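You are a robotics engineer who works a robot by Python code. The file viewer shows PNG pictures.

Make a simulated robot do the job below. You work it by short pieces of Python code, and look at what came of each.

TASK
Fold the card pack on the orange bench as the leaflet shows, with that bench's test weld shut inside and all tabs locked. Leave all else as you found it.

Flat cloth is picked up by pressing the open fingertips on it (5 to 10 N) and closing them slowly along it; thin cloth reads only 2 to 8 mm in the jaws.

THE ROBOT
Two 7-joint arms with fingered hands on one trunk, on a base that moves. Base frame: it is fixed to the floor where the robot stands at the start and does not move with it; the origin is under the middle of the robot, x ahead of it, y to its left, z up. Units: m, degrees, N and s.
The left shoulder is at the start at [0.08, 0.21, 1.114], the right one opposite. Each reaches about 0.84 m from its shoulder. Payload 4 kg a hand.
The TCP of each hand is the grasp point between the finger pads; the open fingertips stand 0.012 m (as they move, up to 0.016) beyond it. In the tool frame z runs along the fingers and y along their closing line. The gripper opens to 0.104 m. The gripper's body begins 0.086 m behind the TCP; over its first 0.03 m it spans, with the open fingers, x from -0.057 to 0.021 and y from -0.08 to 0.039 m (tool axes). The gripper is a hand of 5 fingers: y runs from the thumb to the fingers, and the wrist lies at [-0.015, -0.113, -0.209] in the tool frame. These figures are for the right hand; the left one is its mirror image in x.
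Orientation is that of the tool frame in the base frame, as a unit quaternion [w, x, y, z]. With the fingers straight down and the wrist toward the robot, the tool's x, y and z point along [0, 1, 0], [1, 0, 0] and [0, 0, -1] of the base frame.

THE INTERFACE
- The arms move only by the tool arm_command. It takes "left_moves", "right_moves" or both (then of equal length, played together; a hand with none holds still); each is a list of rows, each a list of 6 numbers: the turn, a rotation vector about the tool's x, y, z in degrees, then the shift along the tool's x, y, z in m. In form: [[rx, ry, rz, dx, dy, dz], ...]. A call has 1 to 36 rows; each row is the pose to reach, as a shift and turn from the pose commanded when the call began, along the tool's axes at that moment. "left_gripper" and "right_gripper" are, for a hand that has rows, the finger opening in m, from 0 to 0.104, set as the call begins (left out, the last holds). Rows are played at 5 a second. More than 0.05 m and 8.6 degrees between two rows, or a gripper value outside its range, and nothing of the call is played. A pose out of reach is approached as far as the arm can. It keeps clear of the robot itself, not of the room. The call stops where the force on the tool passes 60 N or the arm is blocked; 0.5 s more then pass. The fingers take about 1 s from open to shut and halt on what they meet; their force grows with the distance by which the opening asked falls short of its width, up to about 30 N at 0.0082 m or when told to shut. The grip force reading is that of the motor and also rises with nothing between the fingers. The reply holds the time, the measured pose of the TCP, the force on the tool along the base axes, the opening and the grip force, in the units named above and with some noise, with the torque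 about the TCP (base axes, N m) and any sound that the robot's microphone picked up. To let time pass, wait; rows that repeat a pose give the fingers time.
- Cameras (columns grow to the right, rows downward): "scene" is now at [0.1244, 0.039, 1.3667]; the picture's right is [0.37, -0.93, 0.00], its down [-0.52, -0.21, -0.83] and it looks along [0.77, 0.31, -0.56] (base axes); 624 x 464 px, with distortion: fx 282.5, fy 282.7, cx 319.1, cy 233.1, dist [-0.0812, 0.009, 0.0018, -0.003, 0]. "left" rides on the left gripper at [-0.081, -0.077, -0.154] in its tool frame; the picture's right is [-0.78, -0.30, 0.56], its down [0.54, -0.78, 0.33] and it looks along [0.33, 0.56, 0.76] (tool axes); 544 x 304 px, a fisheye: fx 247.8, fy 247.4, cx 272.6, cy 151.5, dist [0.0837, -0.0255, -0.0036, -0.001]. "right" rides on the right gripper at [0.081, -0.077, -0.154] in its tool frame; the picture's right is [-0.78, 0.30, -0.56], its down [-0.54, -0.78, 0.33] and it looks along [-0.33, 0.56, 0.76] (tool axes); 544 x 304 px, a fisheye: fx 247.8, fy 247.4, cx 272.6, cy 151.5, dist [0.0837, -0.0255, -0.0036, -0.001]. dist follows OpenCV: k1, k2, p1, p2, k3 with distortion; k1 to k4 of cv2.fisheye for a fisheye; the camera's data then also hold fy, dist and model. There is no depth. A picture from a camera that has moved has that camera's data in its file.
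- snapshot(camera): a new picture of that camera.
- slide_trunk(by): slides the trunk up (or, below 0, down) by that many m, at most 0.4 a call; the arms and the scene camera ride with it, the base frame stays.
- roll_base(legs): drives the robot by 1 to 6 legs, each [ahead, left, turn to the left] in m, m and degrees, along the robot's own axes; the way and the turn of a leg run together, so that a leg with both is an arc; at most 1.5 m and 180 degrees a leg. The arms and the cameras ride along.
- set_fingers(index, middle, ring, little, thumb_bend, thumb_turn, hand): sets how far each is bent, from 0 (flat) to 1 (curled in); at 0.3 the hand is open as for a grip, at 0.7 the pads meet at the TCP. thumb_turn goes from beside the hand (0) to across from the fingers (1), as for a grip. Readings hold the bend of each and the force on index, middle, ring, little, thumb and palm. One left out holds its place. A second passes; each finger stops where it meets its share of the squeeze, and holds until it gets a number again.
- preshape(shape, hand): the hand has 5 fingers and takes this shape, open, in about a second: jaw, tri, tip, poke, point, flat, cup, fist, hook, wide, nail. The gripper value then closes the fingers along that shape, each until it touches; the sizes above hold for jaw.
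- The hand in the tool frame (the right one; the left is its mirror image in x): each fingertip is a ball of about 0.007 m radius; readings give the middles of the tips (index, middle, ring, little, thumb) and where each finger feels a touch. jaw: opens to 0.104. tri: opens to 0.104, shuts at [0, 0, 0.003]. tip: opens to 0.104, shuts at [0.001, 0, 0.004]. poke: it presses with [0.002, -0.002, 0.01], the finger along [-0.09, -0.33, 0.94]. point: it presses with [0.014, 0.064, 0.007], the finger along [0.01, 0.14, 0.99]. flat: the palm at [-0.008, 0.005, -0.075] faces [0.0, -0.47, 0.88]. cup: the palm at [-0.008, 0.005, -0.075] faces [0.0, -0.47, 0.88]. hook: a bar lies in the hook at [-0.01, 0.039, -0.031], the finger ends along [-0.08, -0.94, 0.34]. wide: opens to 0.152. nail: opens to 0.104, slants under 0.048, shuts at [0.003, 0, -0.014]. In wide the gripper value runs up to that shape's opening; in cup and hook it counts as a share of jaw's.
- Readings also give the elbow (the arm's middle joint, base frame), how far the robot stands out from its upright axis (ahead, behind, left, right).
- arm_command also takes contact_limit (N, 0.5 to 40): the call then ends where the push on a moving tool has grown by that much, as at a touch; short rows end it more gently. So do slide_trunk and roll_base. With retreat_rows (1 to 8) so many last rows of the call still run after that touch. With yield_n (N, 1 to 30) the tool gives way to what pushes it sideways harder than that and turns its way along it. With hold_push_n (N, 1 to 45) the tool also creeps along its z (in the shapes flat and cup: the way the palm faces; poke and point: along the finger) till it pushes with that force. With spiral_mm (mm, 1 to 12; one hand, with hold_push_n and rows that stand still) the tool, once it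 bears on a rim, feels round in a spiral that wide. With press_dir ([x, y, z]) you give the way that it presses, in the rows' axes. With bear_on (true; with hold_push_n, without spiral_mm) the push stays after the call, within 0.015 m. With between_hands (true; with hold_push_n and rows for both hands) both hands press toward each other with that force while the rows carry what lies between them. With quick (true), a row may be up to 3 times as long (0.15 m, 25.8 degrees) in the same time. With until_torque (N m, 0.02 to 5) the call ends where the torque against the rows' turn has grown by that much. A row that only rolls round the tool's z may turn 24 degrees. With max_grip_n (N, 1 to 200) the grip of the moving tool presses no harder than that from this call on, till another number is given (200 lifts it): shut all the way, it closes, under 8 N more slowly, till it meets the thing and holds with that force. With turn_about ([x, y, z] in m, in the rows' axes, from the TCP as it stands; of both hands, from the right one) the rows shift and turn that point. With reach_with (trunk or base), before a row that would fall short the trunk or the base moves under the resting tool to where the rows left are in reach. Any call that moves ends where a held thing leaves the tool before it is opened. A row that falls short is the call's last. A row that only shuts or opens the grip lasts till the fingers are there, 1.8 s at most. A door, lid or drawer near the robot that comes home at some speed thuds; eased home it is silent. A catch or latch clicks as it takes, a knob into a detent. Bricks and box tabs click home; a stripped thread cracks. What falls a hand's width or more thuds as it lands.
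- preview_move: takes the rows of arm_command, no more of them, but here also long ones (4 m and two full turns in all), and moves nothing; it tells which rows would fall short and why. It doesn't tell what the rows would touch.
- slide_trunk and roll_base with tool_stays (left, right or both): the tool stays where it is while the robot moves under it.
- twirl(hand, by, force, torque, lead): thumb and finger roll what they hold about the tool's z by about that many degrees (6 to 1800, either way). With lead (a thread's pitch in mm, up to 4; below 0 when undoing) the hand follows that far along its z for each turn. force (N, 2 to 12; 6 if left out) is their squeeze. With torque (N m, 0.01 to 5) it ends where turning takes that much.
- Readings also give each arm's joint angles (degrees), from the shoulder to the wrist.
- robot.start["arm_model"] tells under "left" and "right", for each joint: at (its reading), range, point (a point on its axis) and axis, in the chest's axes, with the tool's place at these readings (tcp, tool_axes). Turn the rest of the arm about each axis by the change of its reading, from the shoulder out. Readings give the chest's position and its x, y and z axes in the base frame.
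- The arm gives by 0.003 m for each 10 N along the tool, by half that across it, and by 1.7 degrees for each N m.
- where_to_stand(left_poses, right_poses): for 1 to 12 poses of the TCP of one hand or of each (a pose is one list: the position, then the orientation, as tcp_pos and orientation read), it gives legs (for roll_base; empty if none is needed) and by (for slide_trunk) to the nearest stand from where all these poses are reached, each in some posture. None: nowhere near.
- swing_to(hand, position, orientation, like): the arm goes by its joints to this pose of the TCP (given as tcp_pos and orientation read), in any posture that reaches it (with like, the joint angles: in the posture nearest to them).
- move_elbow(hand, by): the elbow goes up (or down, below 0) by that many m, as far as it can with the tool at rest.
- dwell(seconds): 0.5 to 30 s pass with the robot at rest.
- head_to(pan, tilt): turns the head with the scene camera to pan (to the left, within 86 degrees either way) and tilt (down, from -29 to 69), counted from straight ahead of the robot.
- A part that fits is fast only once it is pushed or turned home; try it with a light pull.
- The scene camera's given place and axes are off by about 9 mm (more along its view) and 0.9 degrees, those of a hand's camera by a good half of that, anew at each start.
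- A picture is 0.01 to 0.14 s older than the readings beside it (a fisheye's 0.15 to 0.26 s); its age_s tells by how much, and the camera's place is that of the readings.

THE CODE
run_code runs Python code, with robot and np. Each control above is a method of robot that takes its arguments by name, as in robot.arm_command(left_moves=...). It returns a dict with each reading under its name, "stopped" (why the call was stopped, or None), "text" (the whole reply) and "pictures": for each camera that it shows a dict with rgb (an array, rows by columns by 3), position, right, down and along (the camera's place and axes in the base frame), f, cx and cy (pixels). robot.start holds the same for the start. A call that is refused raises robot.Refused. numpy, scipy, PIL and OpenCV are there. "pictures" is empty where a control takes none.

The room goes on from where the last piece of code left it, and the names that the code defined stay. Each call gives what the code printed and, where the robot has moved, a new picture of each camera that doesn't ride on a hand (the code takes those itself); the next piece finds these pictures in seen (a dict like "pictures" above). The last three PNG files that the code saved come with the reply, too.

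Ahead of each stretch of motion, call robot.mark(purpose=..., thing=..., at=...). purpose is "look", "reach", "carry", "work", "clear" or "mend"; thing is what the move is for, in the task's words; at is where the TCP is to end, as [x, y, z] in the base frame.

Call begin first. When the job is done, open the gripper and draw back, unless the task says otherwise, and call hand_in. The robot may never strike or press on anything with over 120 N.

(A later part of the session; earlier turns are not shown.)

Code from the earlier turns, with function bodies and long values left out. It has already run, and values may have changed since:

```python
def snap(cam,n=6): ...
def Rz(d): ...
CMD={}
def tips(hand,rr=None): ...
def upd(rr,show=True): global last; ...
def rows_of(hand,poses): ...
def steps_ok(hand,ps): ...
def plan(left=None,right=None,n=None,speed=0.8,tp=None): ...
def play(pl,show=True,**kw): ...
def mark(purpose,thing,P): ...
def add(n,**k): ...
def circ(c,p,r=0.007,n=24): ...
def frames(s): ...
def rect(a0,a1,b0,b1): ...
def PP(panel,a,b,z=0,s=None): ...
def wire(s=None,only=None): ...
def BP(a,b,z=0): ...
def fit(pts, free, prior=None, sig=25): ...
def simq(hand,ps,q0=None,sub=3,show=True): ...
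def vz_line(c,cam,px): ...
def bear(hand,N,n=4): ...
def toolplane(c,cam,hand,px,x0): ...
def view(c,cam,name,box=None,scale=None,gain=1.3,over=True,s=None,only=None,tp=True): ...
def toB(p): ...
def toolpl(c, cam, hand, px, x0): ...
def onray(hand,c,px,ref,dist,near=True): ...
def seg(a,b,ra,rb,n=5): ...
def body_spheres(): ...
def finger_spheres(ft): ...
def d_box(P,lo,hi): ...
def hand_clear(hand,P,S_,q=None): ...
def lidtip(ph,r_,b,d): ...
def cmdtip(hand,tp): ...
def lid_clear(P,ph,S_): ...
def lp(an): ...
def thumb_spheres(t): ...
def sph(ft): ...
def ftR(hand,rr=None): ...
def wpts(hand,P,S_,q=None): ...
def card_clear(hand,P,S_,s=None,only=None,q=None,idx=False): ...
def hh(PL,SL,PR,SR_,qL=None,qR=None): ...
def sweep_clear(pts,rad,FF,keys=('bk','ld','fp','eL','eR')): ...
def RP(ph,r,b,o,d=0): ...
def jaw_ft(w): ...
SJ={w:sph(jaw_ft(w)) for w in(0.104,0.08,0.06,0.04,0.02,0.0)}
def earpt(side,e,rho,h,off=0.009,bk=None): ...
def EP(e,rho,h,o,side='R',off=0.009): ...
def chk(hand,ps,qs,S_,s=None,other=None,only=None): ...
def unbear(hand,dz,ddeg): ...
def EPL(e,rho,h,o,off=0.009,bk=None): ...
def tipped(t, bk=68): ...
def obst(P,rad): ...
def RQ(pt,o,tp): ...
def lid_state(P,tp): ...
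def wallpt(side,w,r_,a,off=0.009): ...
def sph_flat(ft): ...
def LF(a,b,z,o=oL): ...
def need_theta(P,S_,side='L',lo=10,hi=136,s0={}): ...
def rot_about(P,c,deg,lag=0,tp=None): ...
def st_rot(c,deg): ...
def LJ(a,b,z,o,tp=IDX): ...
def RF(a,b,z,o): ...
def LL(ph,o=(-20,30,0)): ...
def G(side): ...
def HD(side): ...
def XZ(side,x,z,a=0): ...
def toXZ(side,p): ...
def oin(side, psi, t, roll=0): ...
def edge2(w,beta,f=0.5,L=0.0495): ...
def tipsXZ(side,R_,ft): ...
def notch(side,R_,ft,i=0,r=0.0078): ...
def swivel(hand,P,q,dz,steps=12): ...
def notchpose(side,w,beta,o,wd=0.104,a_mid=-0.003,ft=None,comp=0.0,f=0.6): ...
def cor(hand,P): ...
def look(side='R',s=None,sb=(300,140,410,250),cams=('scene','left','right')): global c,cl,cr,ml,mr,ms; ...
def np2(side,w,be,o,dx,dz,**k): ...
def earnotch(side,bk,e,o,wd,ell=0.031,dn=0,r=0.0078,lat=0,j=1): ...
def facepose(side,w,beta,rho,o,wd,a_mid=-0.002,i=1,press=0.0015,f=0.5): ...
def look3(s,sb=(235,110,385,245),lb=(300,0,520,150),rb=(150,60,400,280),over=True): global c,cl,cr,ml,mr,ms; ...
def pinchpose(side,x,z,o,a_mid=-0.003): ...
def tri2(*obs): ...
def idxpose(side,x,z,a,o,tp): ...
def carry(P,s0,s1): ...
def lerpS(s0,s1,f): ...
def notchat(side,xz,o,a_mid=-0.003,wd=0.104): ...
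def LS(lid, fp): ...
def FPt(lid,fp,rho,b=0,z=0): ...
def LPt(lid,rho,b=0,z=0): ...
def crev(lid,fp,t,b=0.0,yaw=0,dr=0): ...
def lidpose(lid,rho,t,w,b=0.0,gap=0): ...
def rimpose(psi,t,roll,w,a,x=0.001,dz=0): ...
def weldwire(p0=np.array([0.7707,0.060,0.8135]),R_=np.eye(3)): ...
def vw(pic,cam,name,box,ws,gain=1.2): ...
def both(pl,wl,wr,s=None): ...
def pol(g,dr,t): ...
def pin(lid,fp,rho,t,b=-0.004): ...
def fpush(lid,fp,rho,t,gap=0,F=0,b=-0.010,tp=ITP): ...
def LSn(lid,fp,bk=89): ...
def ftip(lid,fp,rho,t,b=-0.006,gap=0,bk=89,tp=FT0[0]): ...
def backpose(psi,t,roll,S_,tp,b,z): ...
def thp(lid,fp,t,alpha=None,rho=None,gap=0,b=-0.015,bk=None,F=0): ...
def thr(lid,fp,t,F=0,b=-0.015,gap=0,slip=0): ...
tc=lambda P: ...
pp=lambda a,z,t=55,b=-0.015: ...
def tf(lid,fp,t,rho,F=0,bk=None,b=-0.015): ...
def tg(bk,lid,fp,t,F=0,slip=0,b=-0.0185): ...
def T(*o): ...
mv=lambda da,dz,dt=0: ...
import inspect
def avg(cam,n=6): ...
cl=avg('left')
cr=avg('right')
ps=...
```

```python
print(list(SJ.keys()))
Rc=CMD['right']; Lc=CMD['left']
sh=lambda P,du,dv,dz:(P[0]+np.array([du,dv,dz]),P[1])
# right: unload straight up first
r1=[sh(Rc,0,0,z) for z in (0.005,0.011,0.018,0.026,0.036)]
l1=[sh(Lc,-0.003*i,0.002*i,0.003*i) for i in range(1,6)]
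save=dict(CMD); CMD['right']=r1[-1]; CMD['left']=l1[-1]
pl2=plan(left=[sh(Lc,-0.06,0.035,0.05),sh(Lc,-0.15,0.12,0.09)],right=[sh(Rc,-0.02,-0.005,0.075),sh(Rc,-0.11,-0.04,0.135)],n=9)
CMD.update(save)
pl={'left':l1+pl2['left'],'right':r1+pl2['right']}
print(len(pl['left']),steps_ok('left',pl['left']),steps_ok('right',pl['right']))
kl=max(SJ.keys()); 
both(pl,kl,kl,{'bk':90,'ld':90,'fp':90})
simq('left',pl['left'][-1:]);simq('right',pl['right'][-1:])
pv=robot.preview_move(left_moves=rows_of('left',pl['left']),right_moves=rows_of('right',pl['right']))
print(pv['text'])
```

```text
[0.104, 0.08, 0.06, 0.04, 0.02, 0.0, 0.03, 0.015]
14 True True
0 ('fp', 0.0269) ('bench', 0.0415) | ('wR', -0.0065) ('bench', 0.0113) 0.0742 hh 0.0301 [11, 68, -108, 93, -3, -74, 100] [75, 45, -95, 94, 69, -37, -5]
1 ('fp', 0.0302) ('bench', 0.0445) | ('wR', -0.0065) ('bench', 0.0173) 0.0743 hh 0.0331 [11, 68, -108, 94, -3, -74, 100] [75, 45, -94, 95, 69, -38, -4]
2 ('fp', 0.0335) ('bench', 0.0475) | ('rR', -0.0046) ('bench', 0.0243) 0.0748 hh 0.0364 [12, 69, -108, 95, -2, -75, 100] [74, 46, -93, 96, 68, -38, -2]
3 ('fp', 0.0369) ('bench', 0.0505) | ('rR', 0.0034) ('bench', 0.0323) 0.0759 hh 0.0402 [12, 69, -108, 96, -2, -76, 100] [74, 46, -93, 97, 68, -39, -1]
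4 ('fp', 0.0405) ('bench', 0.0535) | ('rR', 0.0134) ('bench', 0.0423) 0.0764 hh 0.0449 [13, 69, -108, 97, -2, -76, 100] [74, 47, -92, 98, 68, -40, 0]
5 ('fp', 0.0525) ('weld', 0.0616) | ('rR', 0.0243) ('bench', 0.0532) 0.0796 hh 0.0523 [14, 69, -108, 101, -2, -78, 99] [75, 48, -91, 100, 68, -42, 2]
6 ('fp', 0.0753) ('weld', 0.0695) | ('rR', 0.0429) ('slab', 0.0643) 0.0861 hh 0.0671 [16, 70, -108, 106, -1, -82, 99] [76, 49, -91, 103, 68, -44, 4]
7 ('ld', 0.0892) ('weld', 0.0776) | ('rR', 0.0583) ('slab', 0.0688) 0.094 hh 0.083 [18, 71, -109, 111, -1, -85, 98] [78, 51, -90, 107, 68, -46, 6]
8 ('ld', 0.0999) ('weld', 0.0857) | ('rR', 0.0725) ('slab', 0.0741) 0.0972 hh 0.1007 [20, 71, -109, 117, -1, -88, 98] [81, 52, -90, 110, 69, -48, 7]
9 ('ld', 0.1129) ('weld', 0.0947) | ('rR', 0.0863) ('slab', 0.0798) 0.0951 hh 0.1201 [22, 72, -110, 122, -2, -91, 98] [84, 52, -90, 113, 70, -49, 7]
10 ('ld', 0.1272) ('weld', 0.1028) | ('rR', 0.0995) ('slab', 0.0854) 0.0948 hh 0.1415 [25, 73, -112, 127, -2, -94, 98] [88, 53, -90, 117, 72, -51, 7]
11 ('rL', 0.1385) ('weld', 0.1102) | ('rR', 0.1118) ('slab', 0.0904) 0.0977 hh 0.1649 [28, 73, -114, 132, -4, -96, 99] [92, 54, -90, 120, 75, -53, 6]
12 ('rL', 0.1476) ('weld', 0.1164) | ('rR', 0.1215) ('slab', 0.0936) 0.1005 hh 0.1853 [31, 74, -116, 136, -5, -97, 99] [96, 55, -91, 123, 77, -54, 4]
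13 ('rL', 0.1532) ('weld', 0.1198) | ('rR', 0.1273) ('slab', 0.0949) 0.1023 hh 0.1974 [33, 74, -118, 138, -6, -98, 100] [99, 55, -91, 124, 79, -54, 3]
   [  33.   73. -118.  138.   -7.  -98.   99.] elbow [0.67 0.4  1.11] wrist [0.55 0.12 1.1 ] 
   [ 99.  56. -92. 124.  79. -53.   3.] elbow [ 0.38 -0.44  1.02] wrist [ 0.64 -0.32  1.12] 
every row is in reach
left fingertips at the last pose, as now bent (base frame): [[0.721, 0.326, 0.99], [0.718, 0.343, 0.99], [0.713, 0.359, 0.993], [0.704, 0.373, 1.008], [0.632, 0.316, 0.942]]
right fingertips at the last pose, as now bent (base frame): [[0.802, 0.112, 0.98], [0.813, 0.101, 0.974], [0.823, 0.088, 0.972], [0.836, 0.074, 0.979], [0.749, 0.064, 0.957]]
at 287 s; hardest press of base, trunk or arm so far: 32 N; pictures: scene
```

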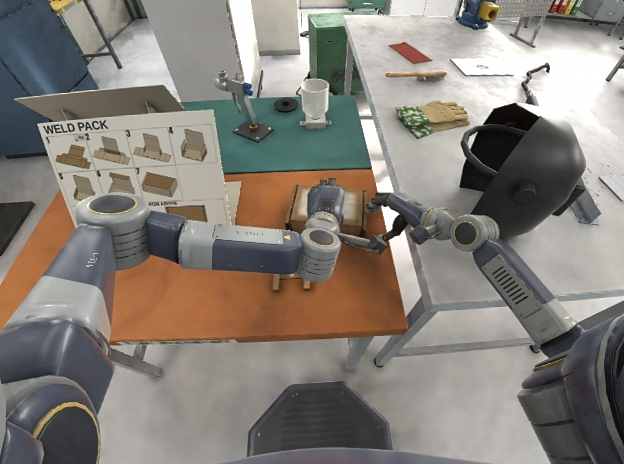

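```python
shr=lambda P,du,dv,dz,yw:(P[0]+np.array([du,dv,dz]),Rz(yw)@P[1])
save=dict(CMD); CMD['right']=r1[-1]; CMD['left']=l1[-1]
pl2=plan(left=[shr(Lc,-0.055,0.03,0.05,-8),shr(Lc,-0.13,0.10,0.10,-22)],right=[sh(Rc,-0.02,-0.005,0.075),sh(Rc,-0.10,-0.04,0.135)],n=9)
CMD.update(save)
pl={'left':l1+pl2['left'],'right':r1+pl2['right']}
both(pl,0.104,0.104,{'bk':90,'ld':90,'fp':90})
print(hand_clear('left',pl['left'][-1],SJ[0.104],simq('left',pl['left'],show=False)[-1]))
qs=simq('left',pl['left'],show=False)
mn=min(min(hand_clear('left',P,SJ[0.104],q).values()) for P,q in zip(pl['left'],qs))
print(mn)
if mn>0.03:
    mark('clear','closed card pack',pl['right'][-1])
    rr=play({'left':l1,'right':r1})
    if not rr['stopped']:
        rr=play(pl2,left_gripper=0.104,right_gripper=0.104)
    look3({},(250,160,410,310),(0,0,544,304),(0,0,544,304),over=False)
```

```text
0 ('fp', 0.0269) ('bench', 0.0415) | ('wR', -0.0065) ('bench', 0.0113) 0.0742 hh 0.0301 [11, 68, -108, 93, -3, -74, 100] [75, 45, -95, 94, 69, -37, -5]
1 ('fp', 0.0302) ('bench', 0.0445) | ('wR', -0.0065) ('bench', 0.0173) 0.0743 hh 0.0331 [11, 68, -108, 94, -3, -74, 100] [75, 45, -94, 95, 69, -38, -4]
2 ('fp', 0.0335) ('bench', 0.0475) | ('rR', -0.0046) ('bench', 0.0243) 0.0748 hh 0.0364 [12, 69, -108, 95, -2, -75, 100] [74, 46, -93, 96, 68, -38, -2]
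3 ('fp', 0.0369) ('bench', 0.0505) | ('rR', 0.0034) ('bench', 0.0323) 0.0759 hh 0.0402 [12, 69, -108, 96, -2, -76, 100] [74, 46, -93, 97, 68, -39, -1]
4 ('fp', 0.0405) ('bench', 0.0535) | ('rR', 0.0134) ('bench', 0.0423) 0.0764 hh 0.0449 [13, 69, -108, 97, -2, -76, 100] [74, 47, -92, 98, 68, -40, 0]
5 ('fp', 0.0509) ('weld', 0.0611) | ('rR', 0.0237) ('bench', 0.0526) 0.0795 hh 0.0557 [15, 70, -109, 101, -2, -76, 99] [75, 48, -91, 100, 68, -42, 2]
6 ('fp', 0.0708) ('weld', 0.068) | ('rR', 0.0414) ('slab', 0.0639) 0.0857 hh 0.0694 [18, 72, -110, 106, -2, -75, 98] [76, 49, -91, 103, 68, -44, 4]
7 ('ld', 0.0884) ('weld', 0.0767) | ('rR', 0.0566) ('slab', 0.0682) 0.0929 hh 0.0779 [22, 74, -111, 112, -1, -74, 97] [78, 50, -90, 106, 68, -46, 6]
8 ('ld', 0.0997) ('weld', 0.0862) | ('rR', 0.0707) ('slab', 0.0733) 0.0967 hh 0.0894 [26, 76, -112, 117, -1, -72, 96] [80, 51, -90, 110, 69, -47, 7]
9 ('ld', 0.1119) ('weld', 0.0967) | ('rR', 0.0844) ('slab', 0.0788) 0.0941 hh 0.1038 [30, 78, -113, 122, -1, -70, 95] [83, 52, -90, 113, 70, -49, 7]
10 ('ld', 0.1251) ('weld', 0.1066) | ('rR', 0.0976) ('slab', 0.0844) 0.0928 hh 0.1208 [35, 80, -114, 126, -1, -66, 94] [86, 53, -90, 116, 72, -51, 7]
11 ('ld', 0.139) ('weld', 0.1156) | ('rR', 0.1102) ('slab', 0.0896) 0.0934 hh 0.1404 [41, 83, -115, 131, -2, -62, 94] [90, 54, -90, 119, 75, -52, 6]
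12 ('ld', 0.1502) ('weld', 0.1221) | ('rR', 0.1198) ('slab', 0.0932) 0.0962 hh 0.1579 [46, 86, -116, 134, -3, -58, 93] [94, 55, -90, 121, 77, -53, 5]
13 ('rL', 0.1548) ('weld', 0.1255) | ('rR', 0.1254) ('slab', 0.0949) 0.0965 hh 0.1685 [49, 87, -116, 135, -3, -55, 93] [96, 55, -90, 122, 78, -54, 4]
{'bench': 0.1385, 'slab': 0.287, 'helm': 0.3441, 'leaf': 0.1687, 'weld': 0.1255}
0.0415
t 288.9 stopped: None
  > left joints allow a turn about the tool's z of: [360.0, -100.0]
  > right joints allow a turn about the tool's z of: [160.0, -170.0]
  > hardest press of base, trunk or arm so far: 32 N
  > stops so far: 1
left [ 0.88   -0.0373  0.8955] err [ 0.  -0.8  2.2] 0.5deg F [-0.5 -0.5  0.2] ff [0.0, 0.1, 0.0, 0.0, 0.0, 0.1] q [13, 69, -108, 99, -2, -77, 100] elb [0.71 0.3  1.09]
right [ 0.8716 -0.1482  0.8719] err [-0.6 -3.5  2.5] 1.1deg F [-0.  -0.1  1. ] ff [0.1, 0.1, 0.1, 0.0, 0.0, 0.0] q [77, 46, -92, 100, 67, -40, 0] elb [ 0.47 -0.41  0.98]
t 291.7 stopped: None
  > left joints allow a turn about the tool's z of: [20.0, -50.0]
  > right joints allow a turn about the tool's z of: [140.0, -190.0]
  > hardest press of base, trunk or arm so far: 32 N
  > stops so far: 1
left [0.7659 0.0544 0.9773] err [ 0.9  1.  -1. ] 0.6deg F [ 0.1  0.7 -0.4] ff [0.1, 0.0, 0.0, 0.1, 0.0, 0.0] q [49, 87, -117, 136, -3, -55, 94] elb [0.62 0.47 1.18]
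right [ 0.7702 -0.1879  0.9698] err [-2.  -3.2  1.4] 1.2deg F [ 0.6  0.5 -0.1] ff [0.0, 0.0, 0.0, 0.0, 0.1, 0.0] q [99, 55, -90, 124, 80, -54, 2] elb [ 0.38 -0.43  1.02]
at 292 s; hardest press of base, trunk or arm so far: 32 N; pictures: scene, s.png, l.png, r.png
```

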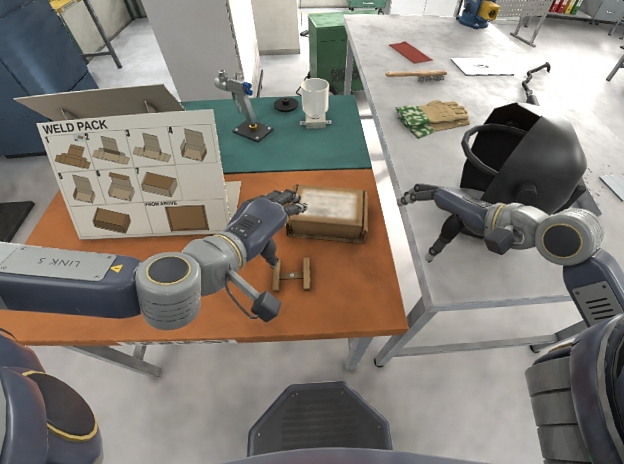

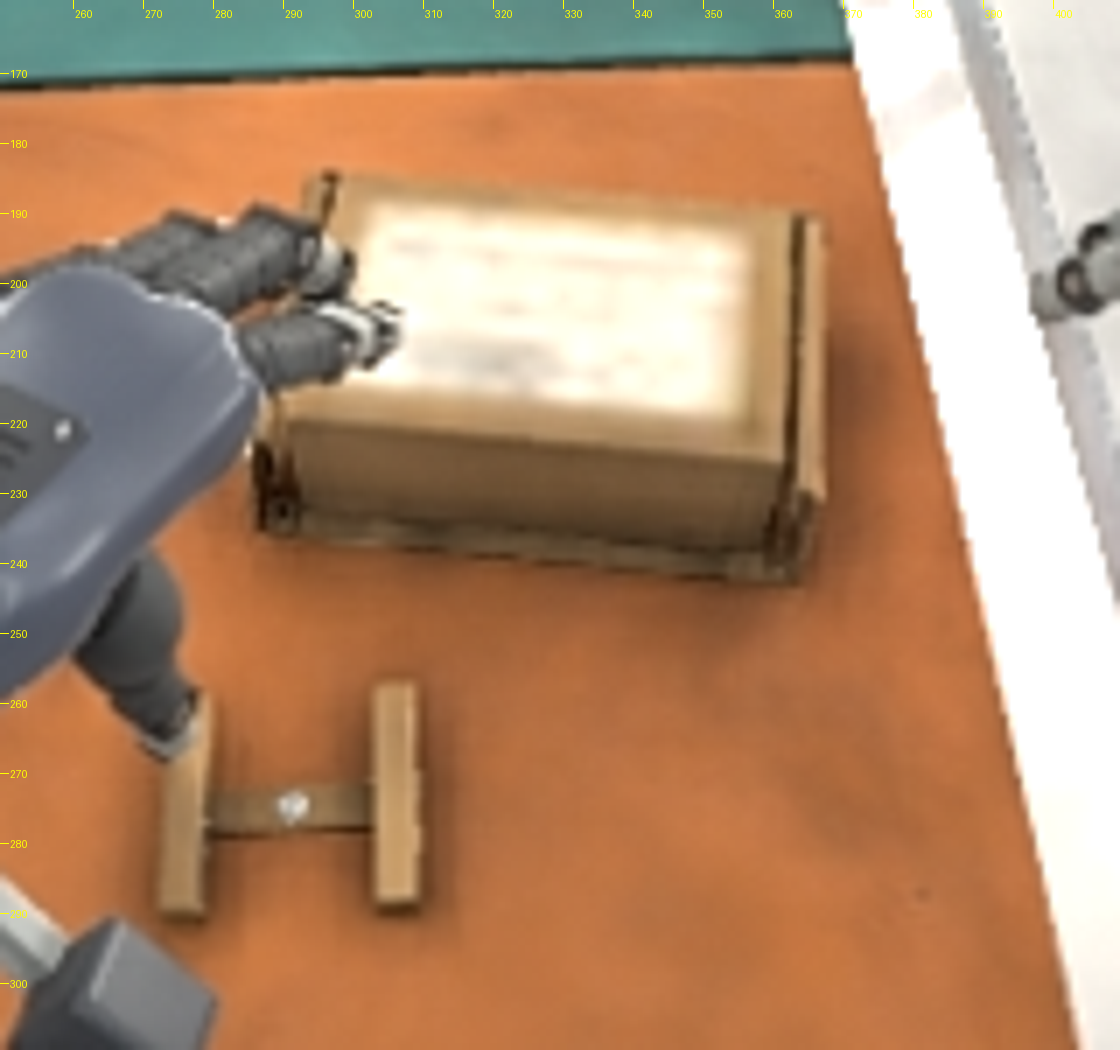

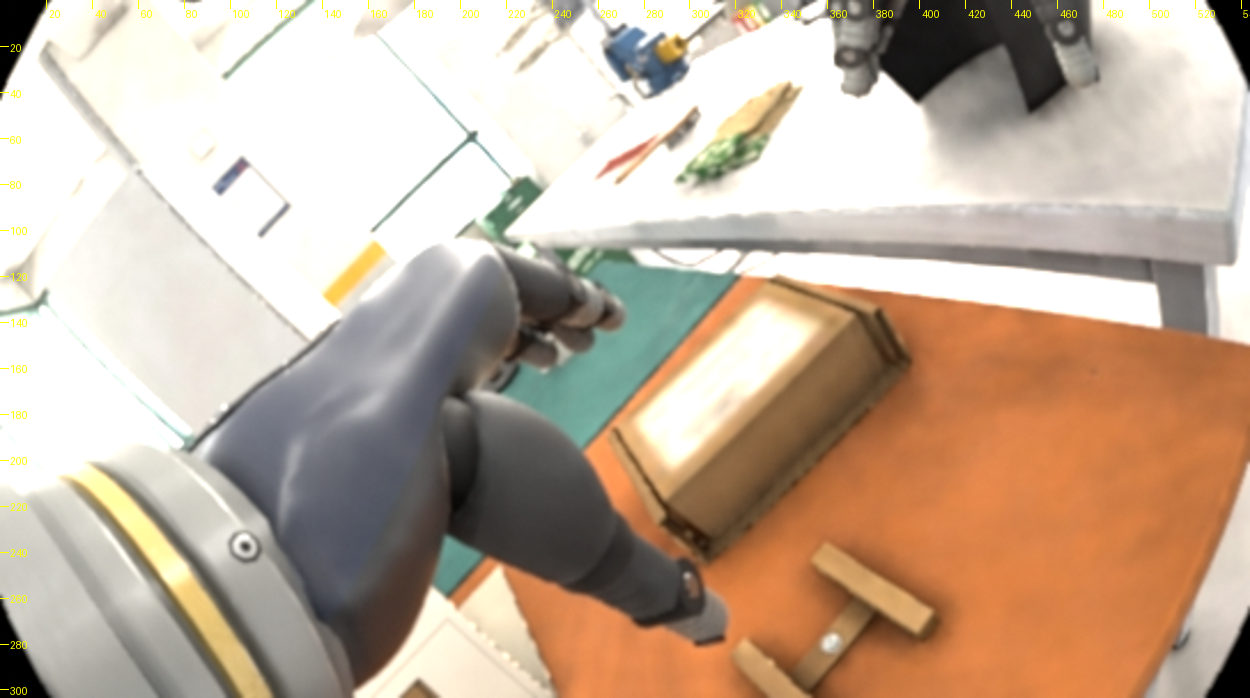

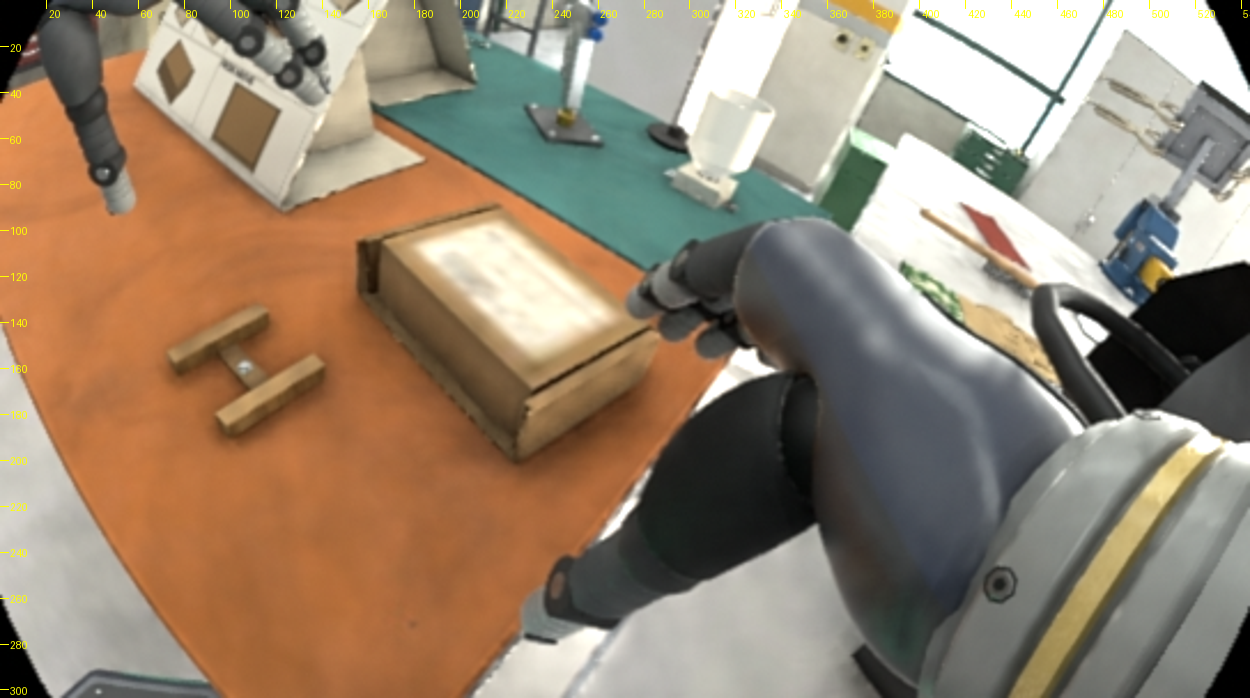

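```python
c=snap('scene',6); cl=snap('left',6); cr=snap('right',6)
ms=view(c,'scene','s.png',box=(35,105,235,245),gain=1.1,over=False)
ml=view(cl,'left','l.png',box=(255,110,410,255),gain=1.6,over=False)
mr=view(cr,'right','r.png',box=(145,80,300,210),gain=1.6,over=False)
```

```text
at 292 s; hardest press of base, trunk or arm so far: 32 N; pictures: s.png, l.png, r.png
```

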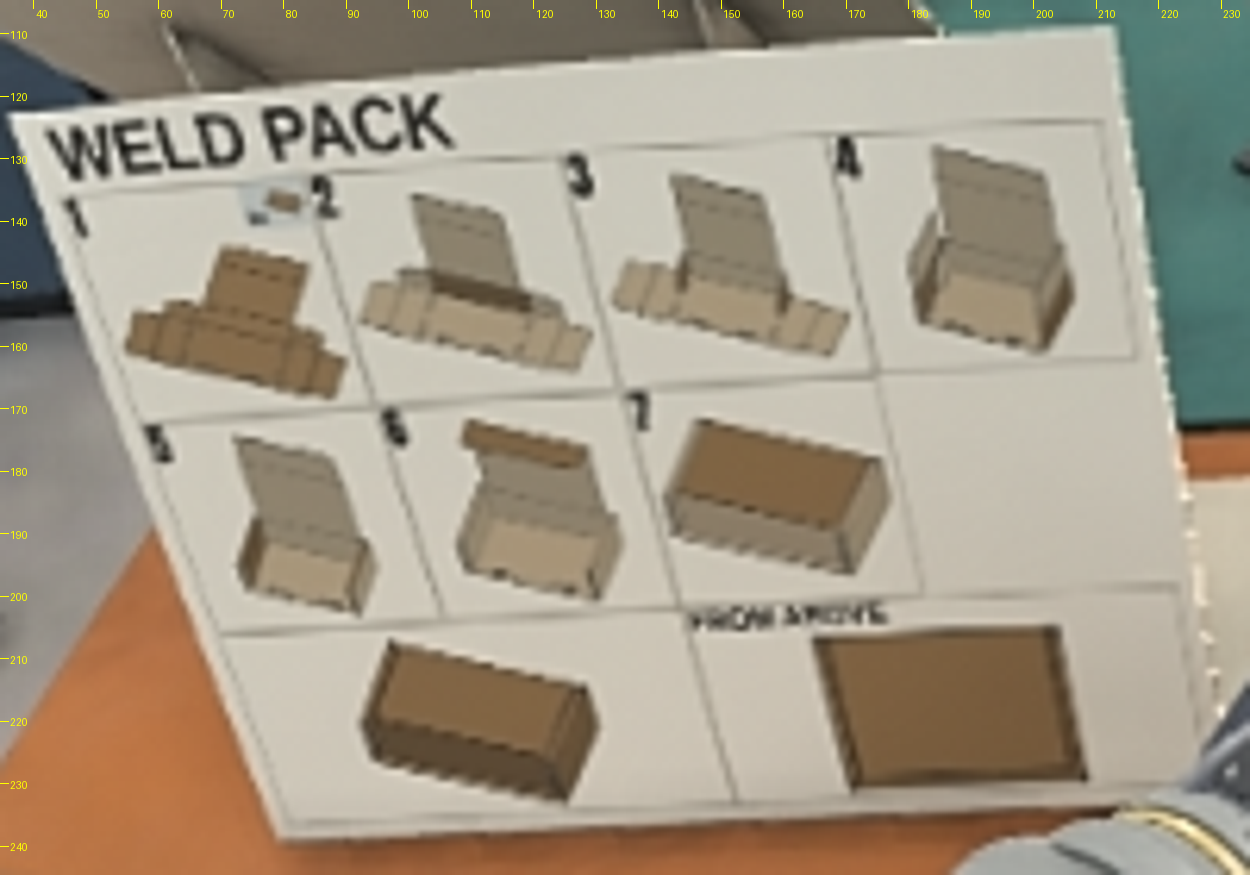

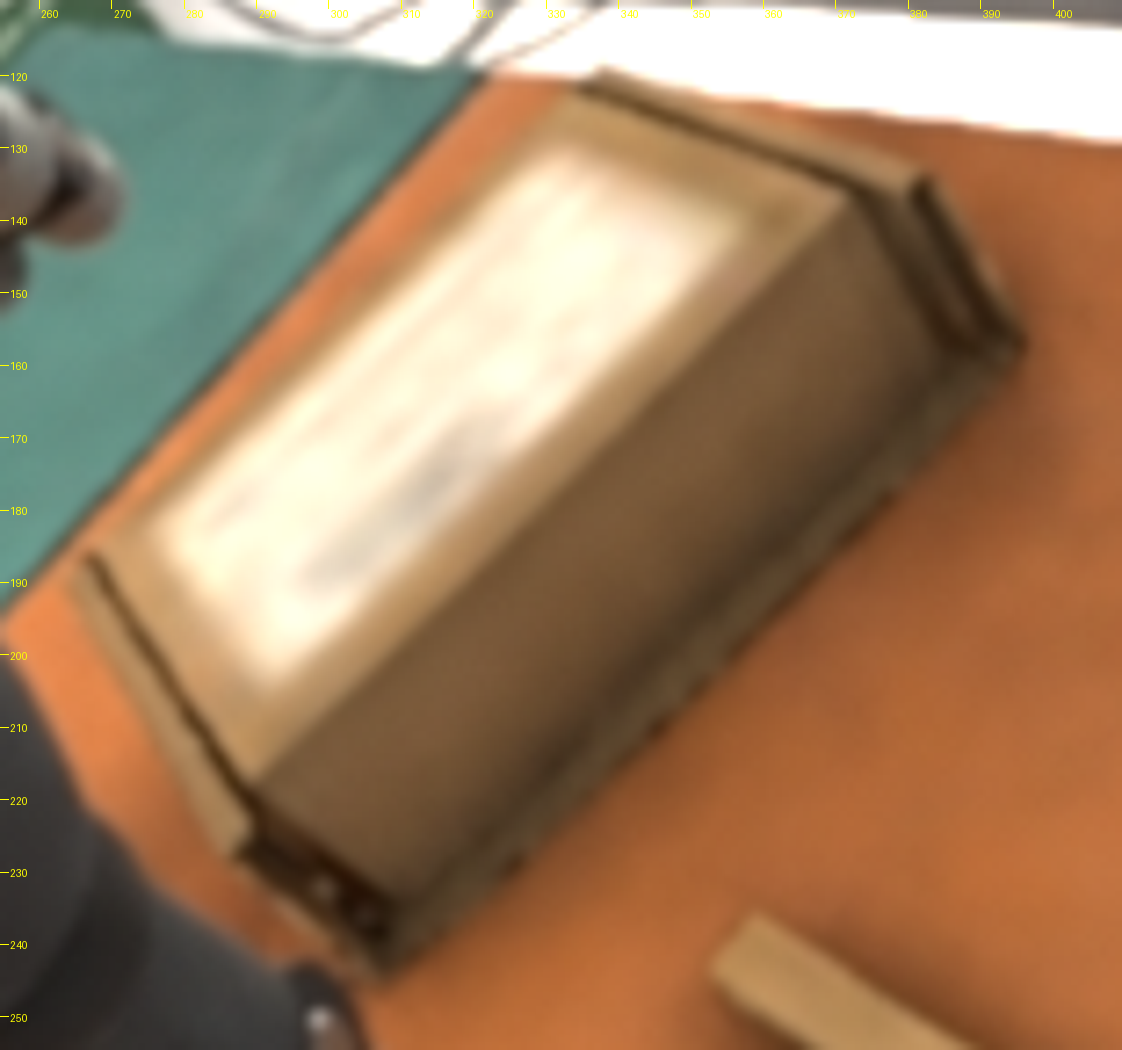

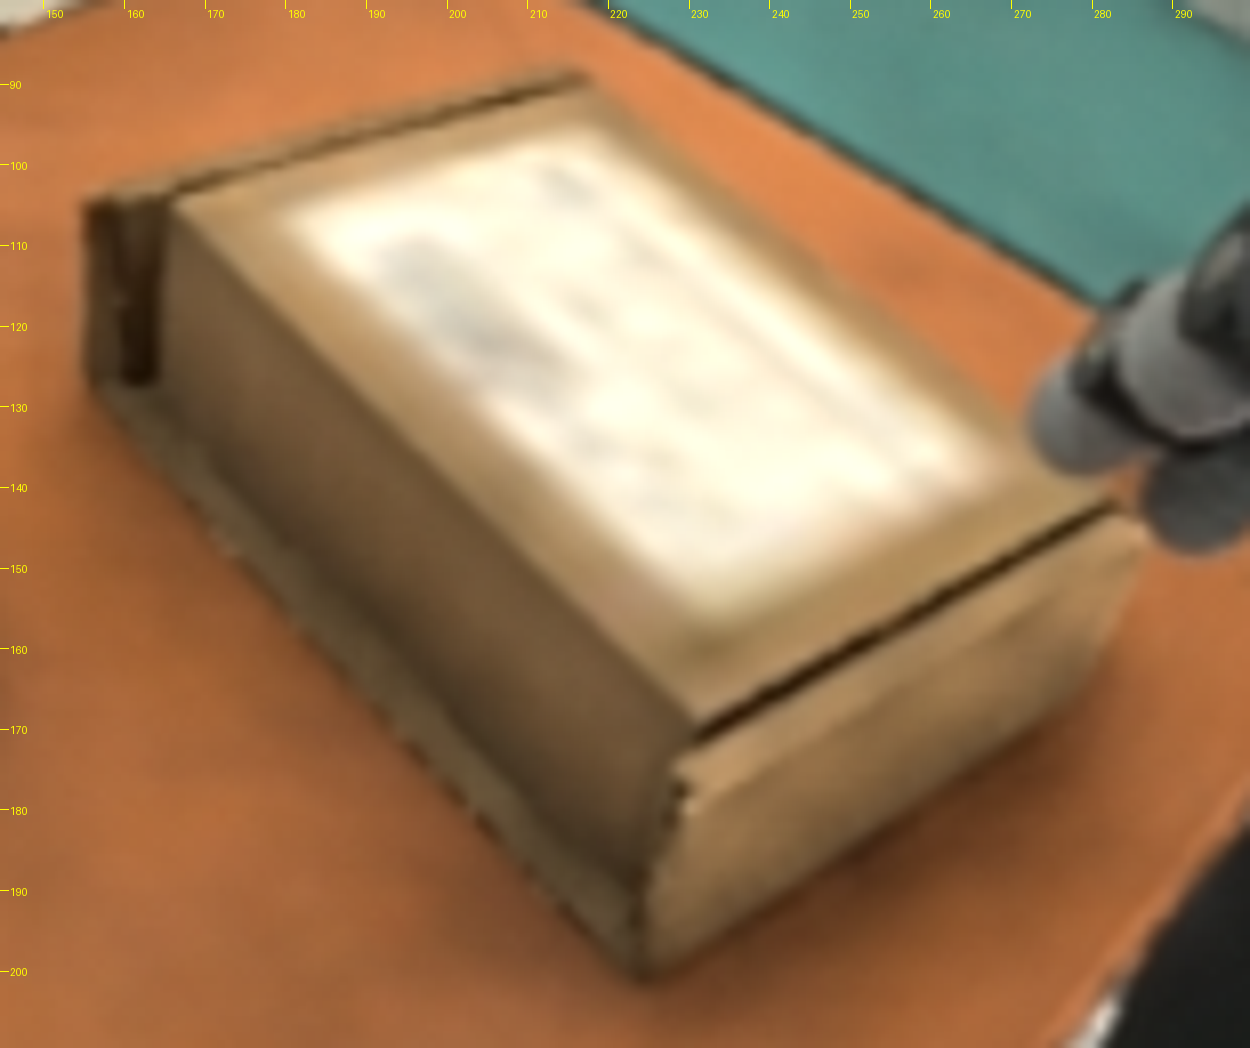

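```python
print('lid front right',T((cl,'left',ml(848,195)),(cr,'right',mr(700,715))))
print('lid front left',T((cl,'left',ml(245,785)),(cr,'right',mr(172,203))))
print('R wall top outer front',T((cl,'left',ml(932,178)),(cr,'right',mr(692,808))))
print('R wall foot front',T((cl,'left',ml(1027,348)),(cr,'right',mr(643,980))))
print('L wall top outer front',T((cl,'left',ml(228,858)),(cr,'right',mr(82,205))))
print('L wall foot front',T((cl,'left',ml(378,982)),(cr,'right',mr(88,385))))
print('lid back right',T((cl,'left',ml(570,92)),(cr,'right',mr(1105,492))))
print('lid back left',T((cl,'left',ml(98,550)),(cr,'right',mr(590,85))))
a0=snap('right',6)
rr=robot.dwell(seconds=3); upd(rr,True)
a1=snap('right',6)
d=np.abs(a0['rgb'].astype(float)-a1['rgb'].astype(float))[80:210,145:300].mean(axis=2)
print('diff mean/max',d.mean(),d.max())
mr=view(a1,'right','r.png',box=(145,80,300,210),gain=1.6,over=False)
from PIL import Image
Image.fromarray(robot.start['pictures']['scene']['rgb']).resize((1248,928)).save('st.png')
Image.fromarray(snap('scene',4)['rgb'].astype(np.uint8)).resize((1248,928)).save('now.png')
```

```text
lid front right (array([-0.054 , -0.085 ,  0.0558]), [1.3, 1.3])
lid front left (array([-0.0539,  0.0874,  0.0541]), [0.9, 0.9])
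R wall top outer front (array([-0.0664, -0.0977,  0.0524]), [0.9, 0.9])
R wall foot front (array([-0.0656, -0.0977, -0.0005]), [1.4, 1.4])
L wall top outer front (array([-0.0696,  0.0975,  0.0538]), [0.6, 0.6])
L wall foot front (array([-0.0675,  0.0979,  0.0014]), [0.9, 0.9])
lid back right (array([ 0.0645, -0.085 ,  0.0548]), [1.8, 1.8])
lid back left (array([0.0633, 0.0871, 0.0538]), [2.2, 2.2])
t 294.7 stopped: None
  > left_mean force: [0.0, -0.04, 0.1]
  > right_mean force: [0.08, 0.07, -0.03]
  > hardest press of base, trunk or arm so far: 32 N
  > stops so far: 1
left [0.766  0.0544 0.9773] err [ 1.  1. -1.] 0.6deg F [0.  0.1 0.6] ff [0.0, 0.0, 0.1, 0.0, 0.0, 0.0] q [49, 87, -117, 136, -3, -55, 94] elb [0.62 0.47 1.18]
right [ 0.7702 -0.1879  0.9698] err [-2.  -3.2  1.4] 1.2deg F [ 0.6 -0.5 -1.2] ff [0.1, 0.0, 0.0, 0.0, 0.1, 0.0] q [99, 55, -90, 124, 80, -54, 2] elb [ 0.38 -0.43  1.02]
diff mean/max 2.288403639371381 37.72222222222222
at 295 s; hardest press of base, trunk or arm so far: 32 N; pictures: scene, r.png, st.png, now.png
```

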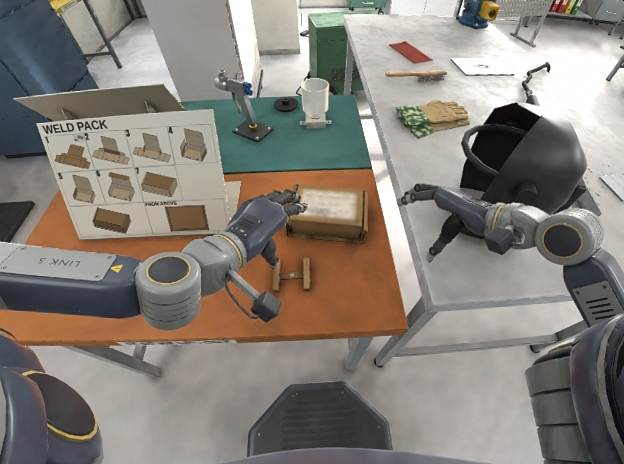

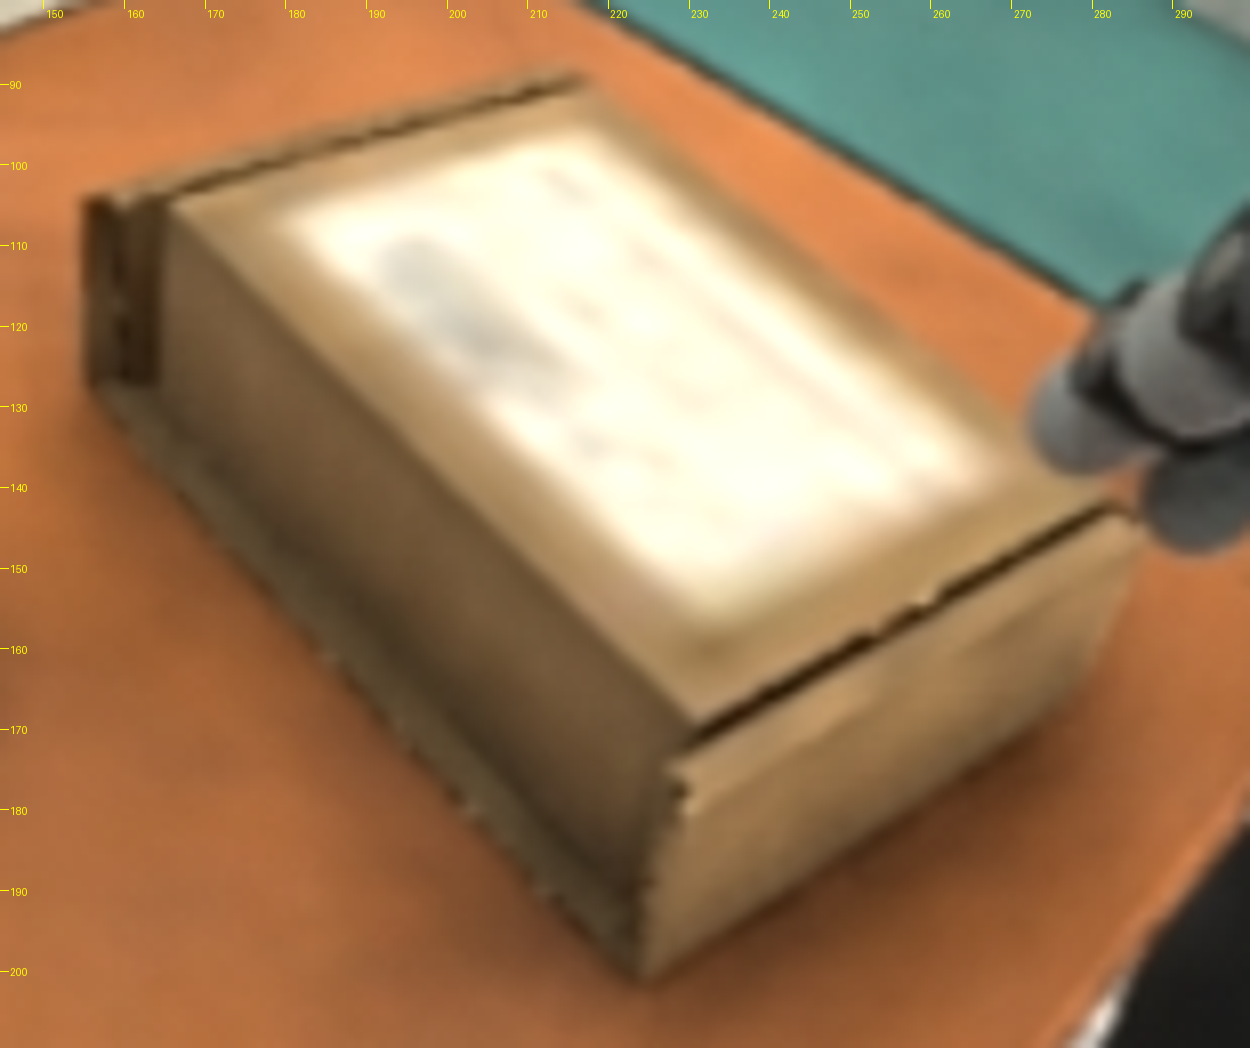

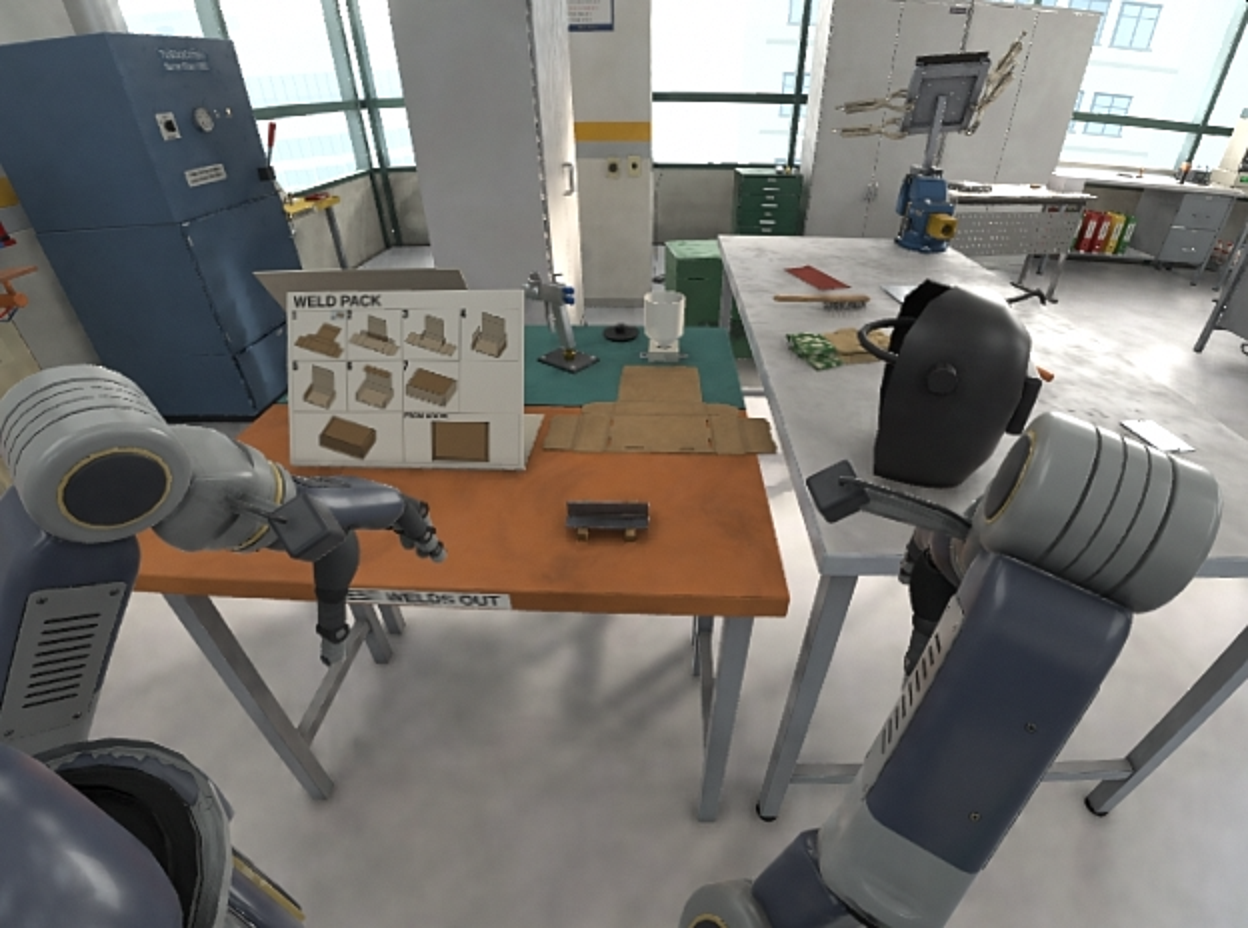

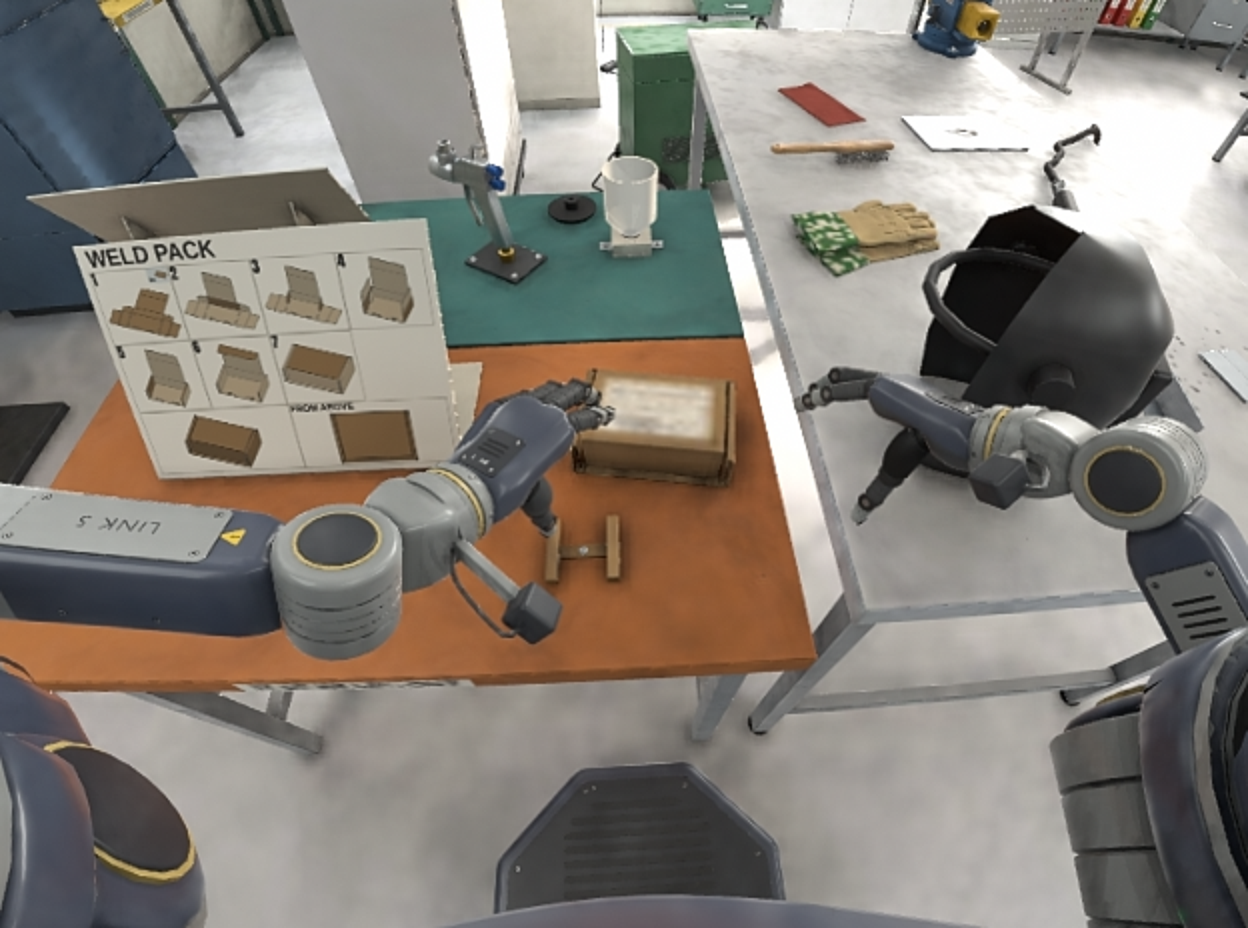

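Request:
hand_in()

```text
Handed in.
```

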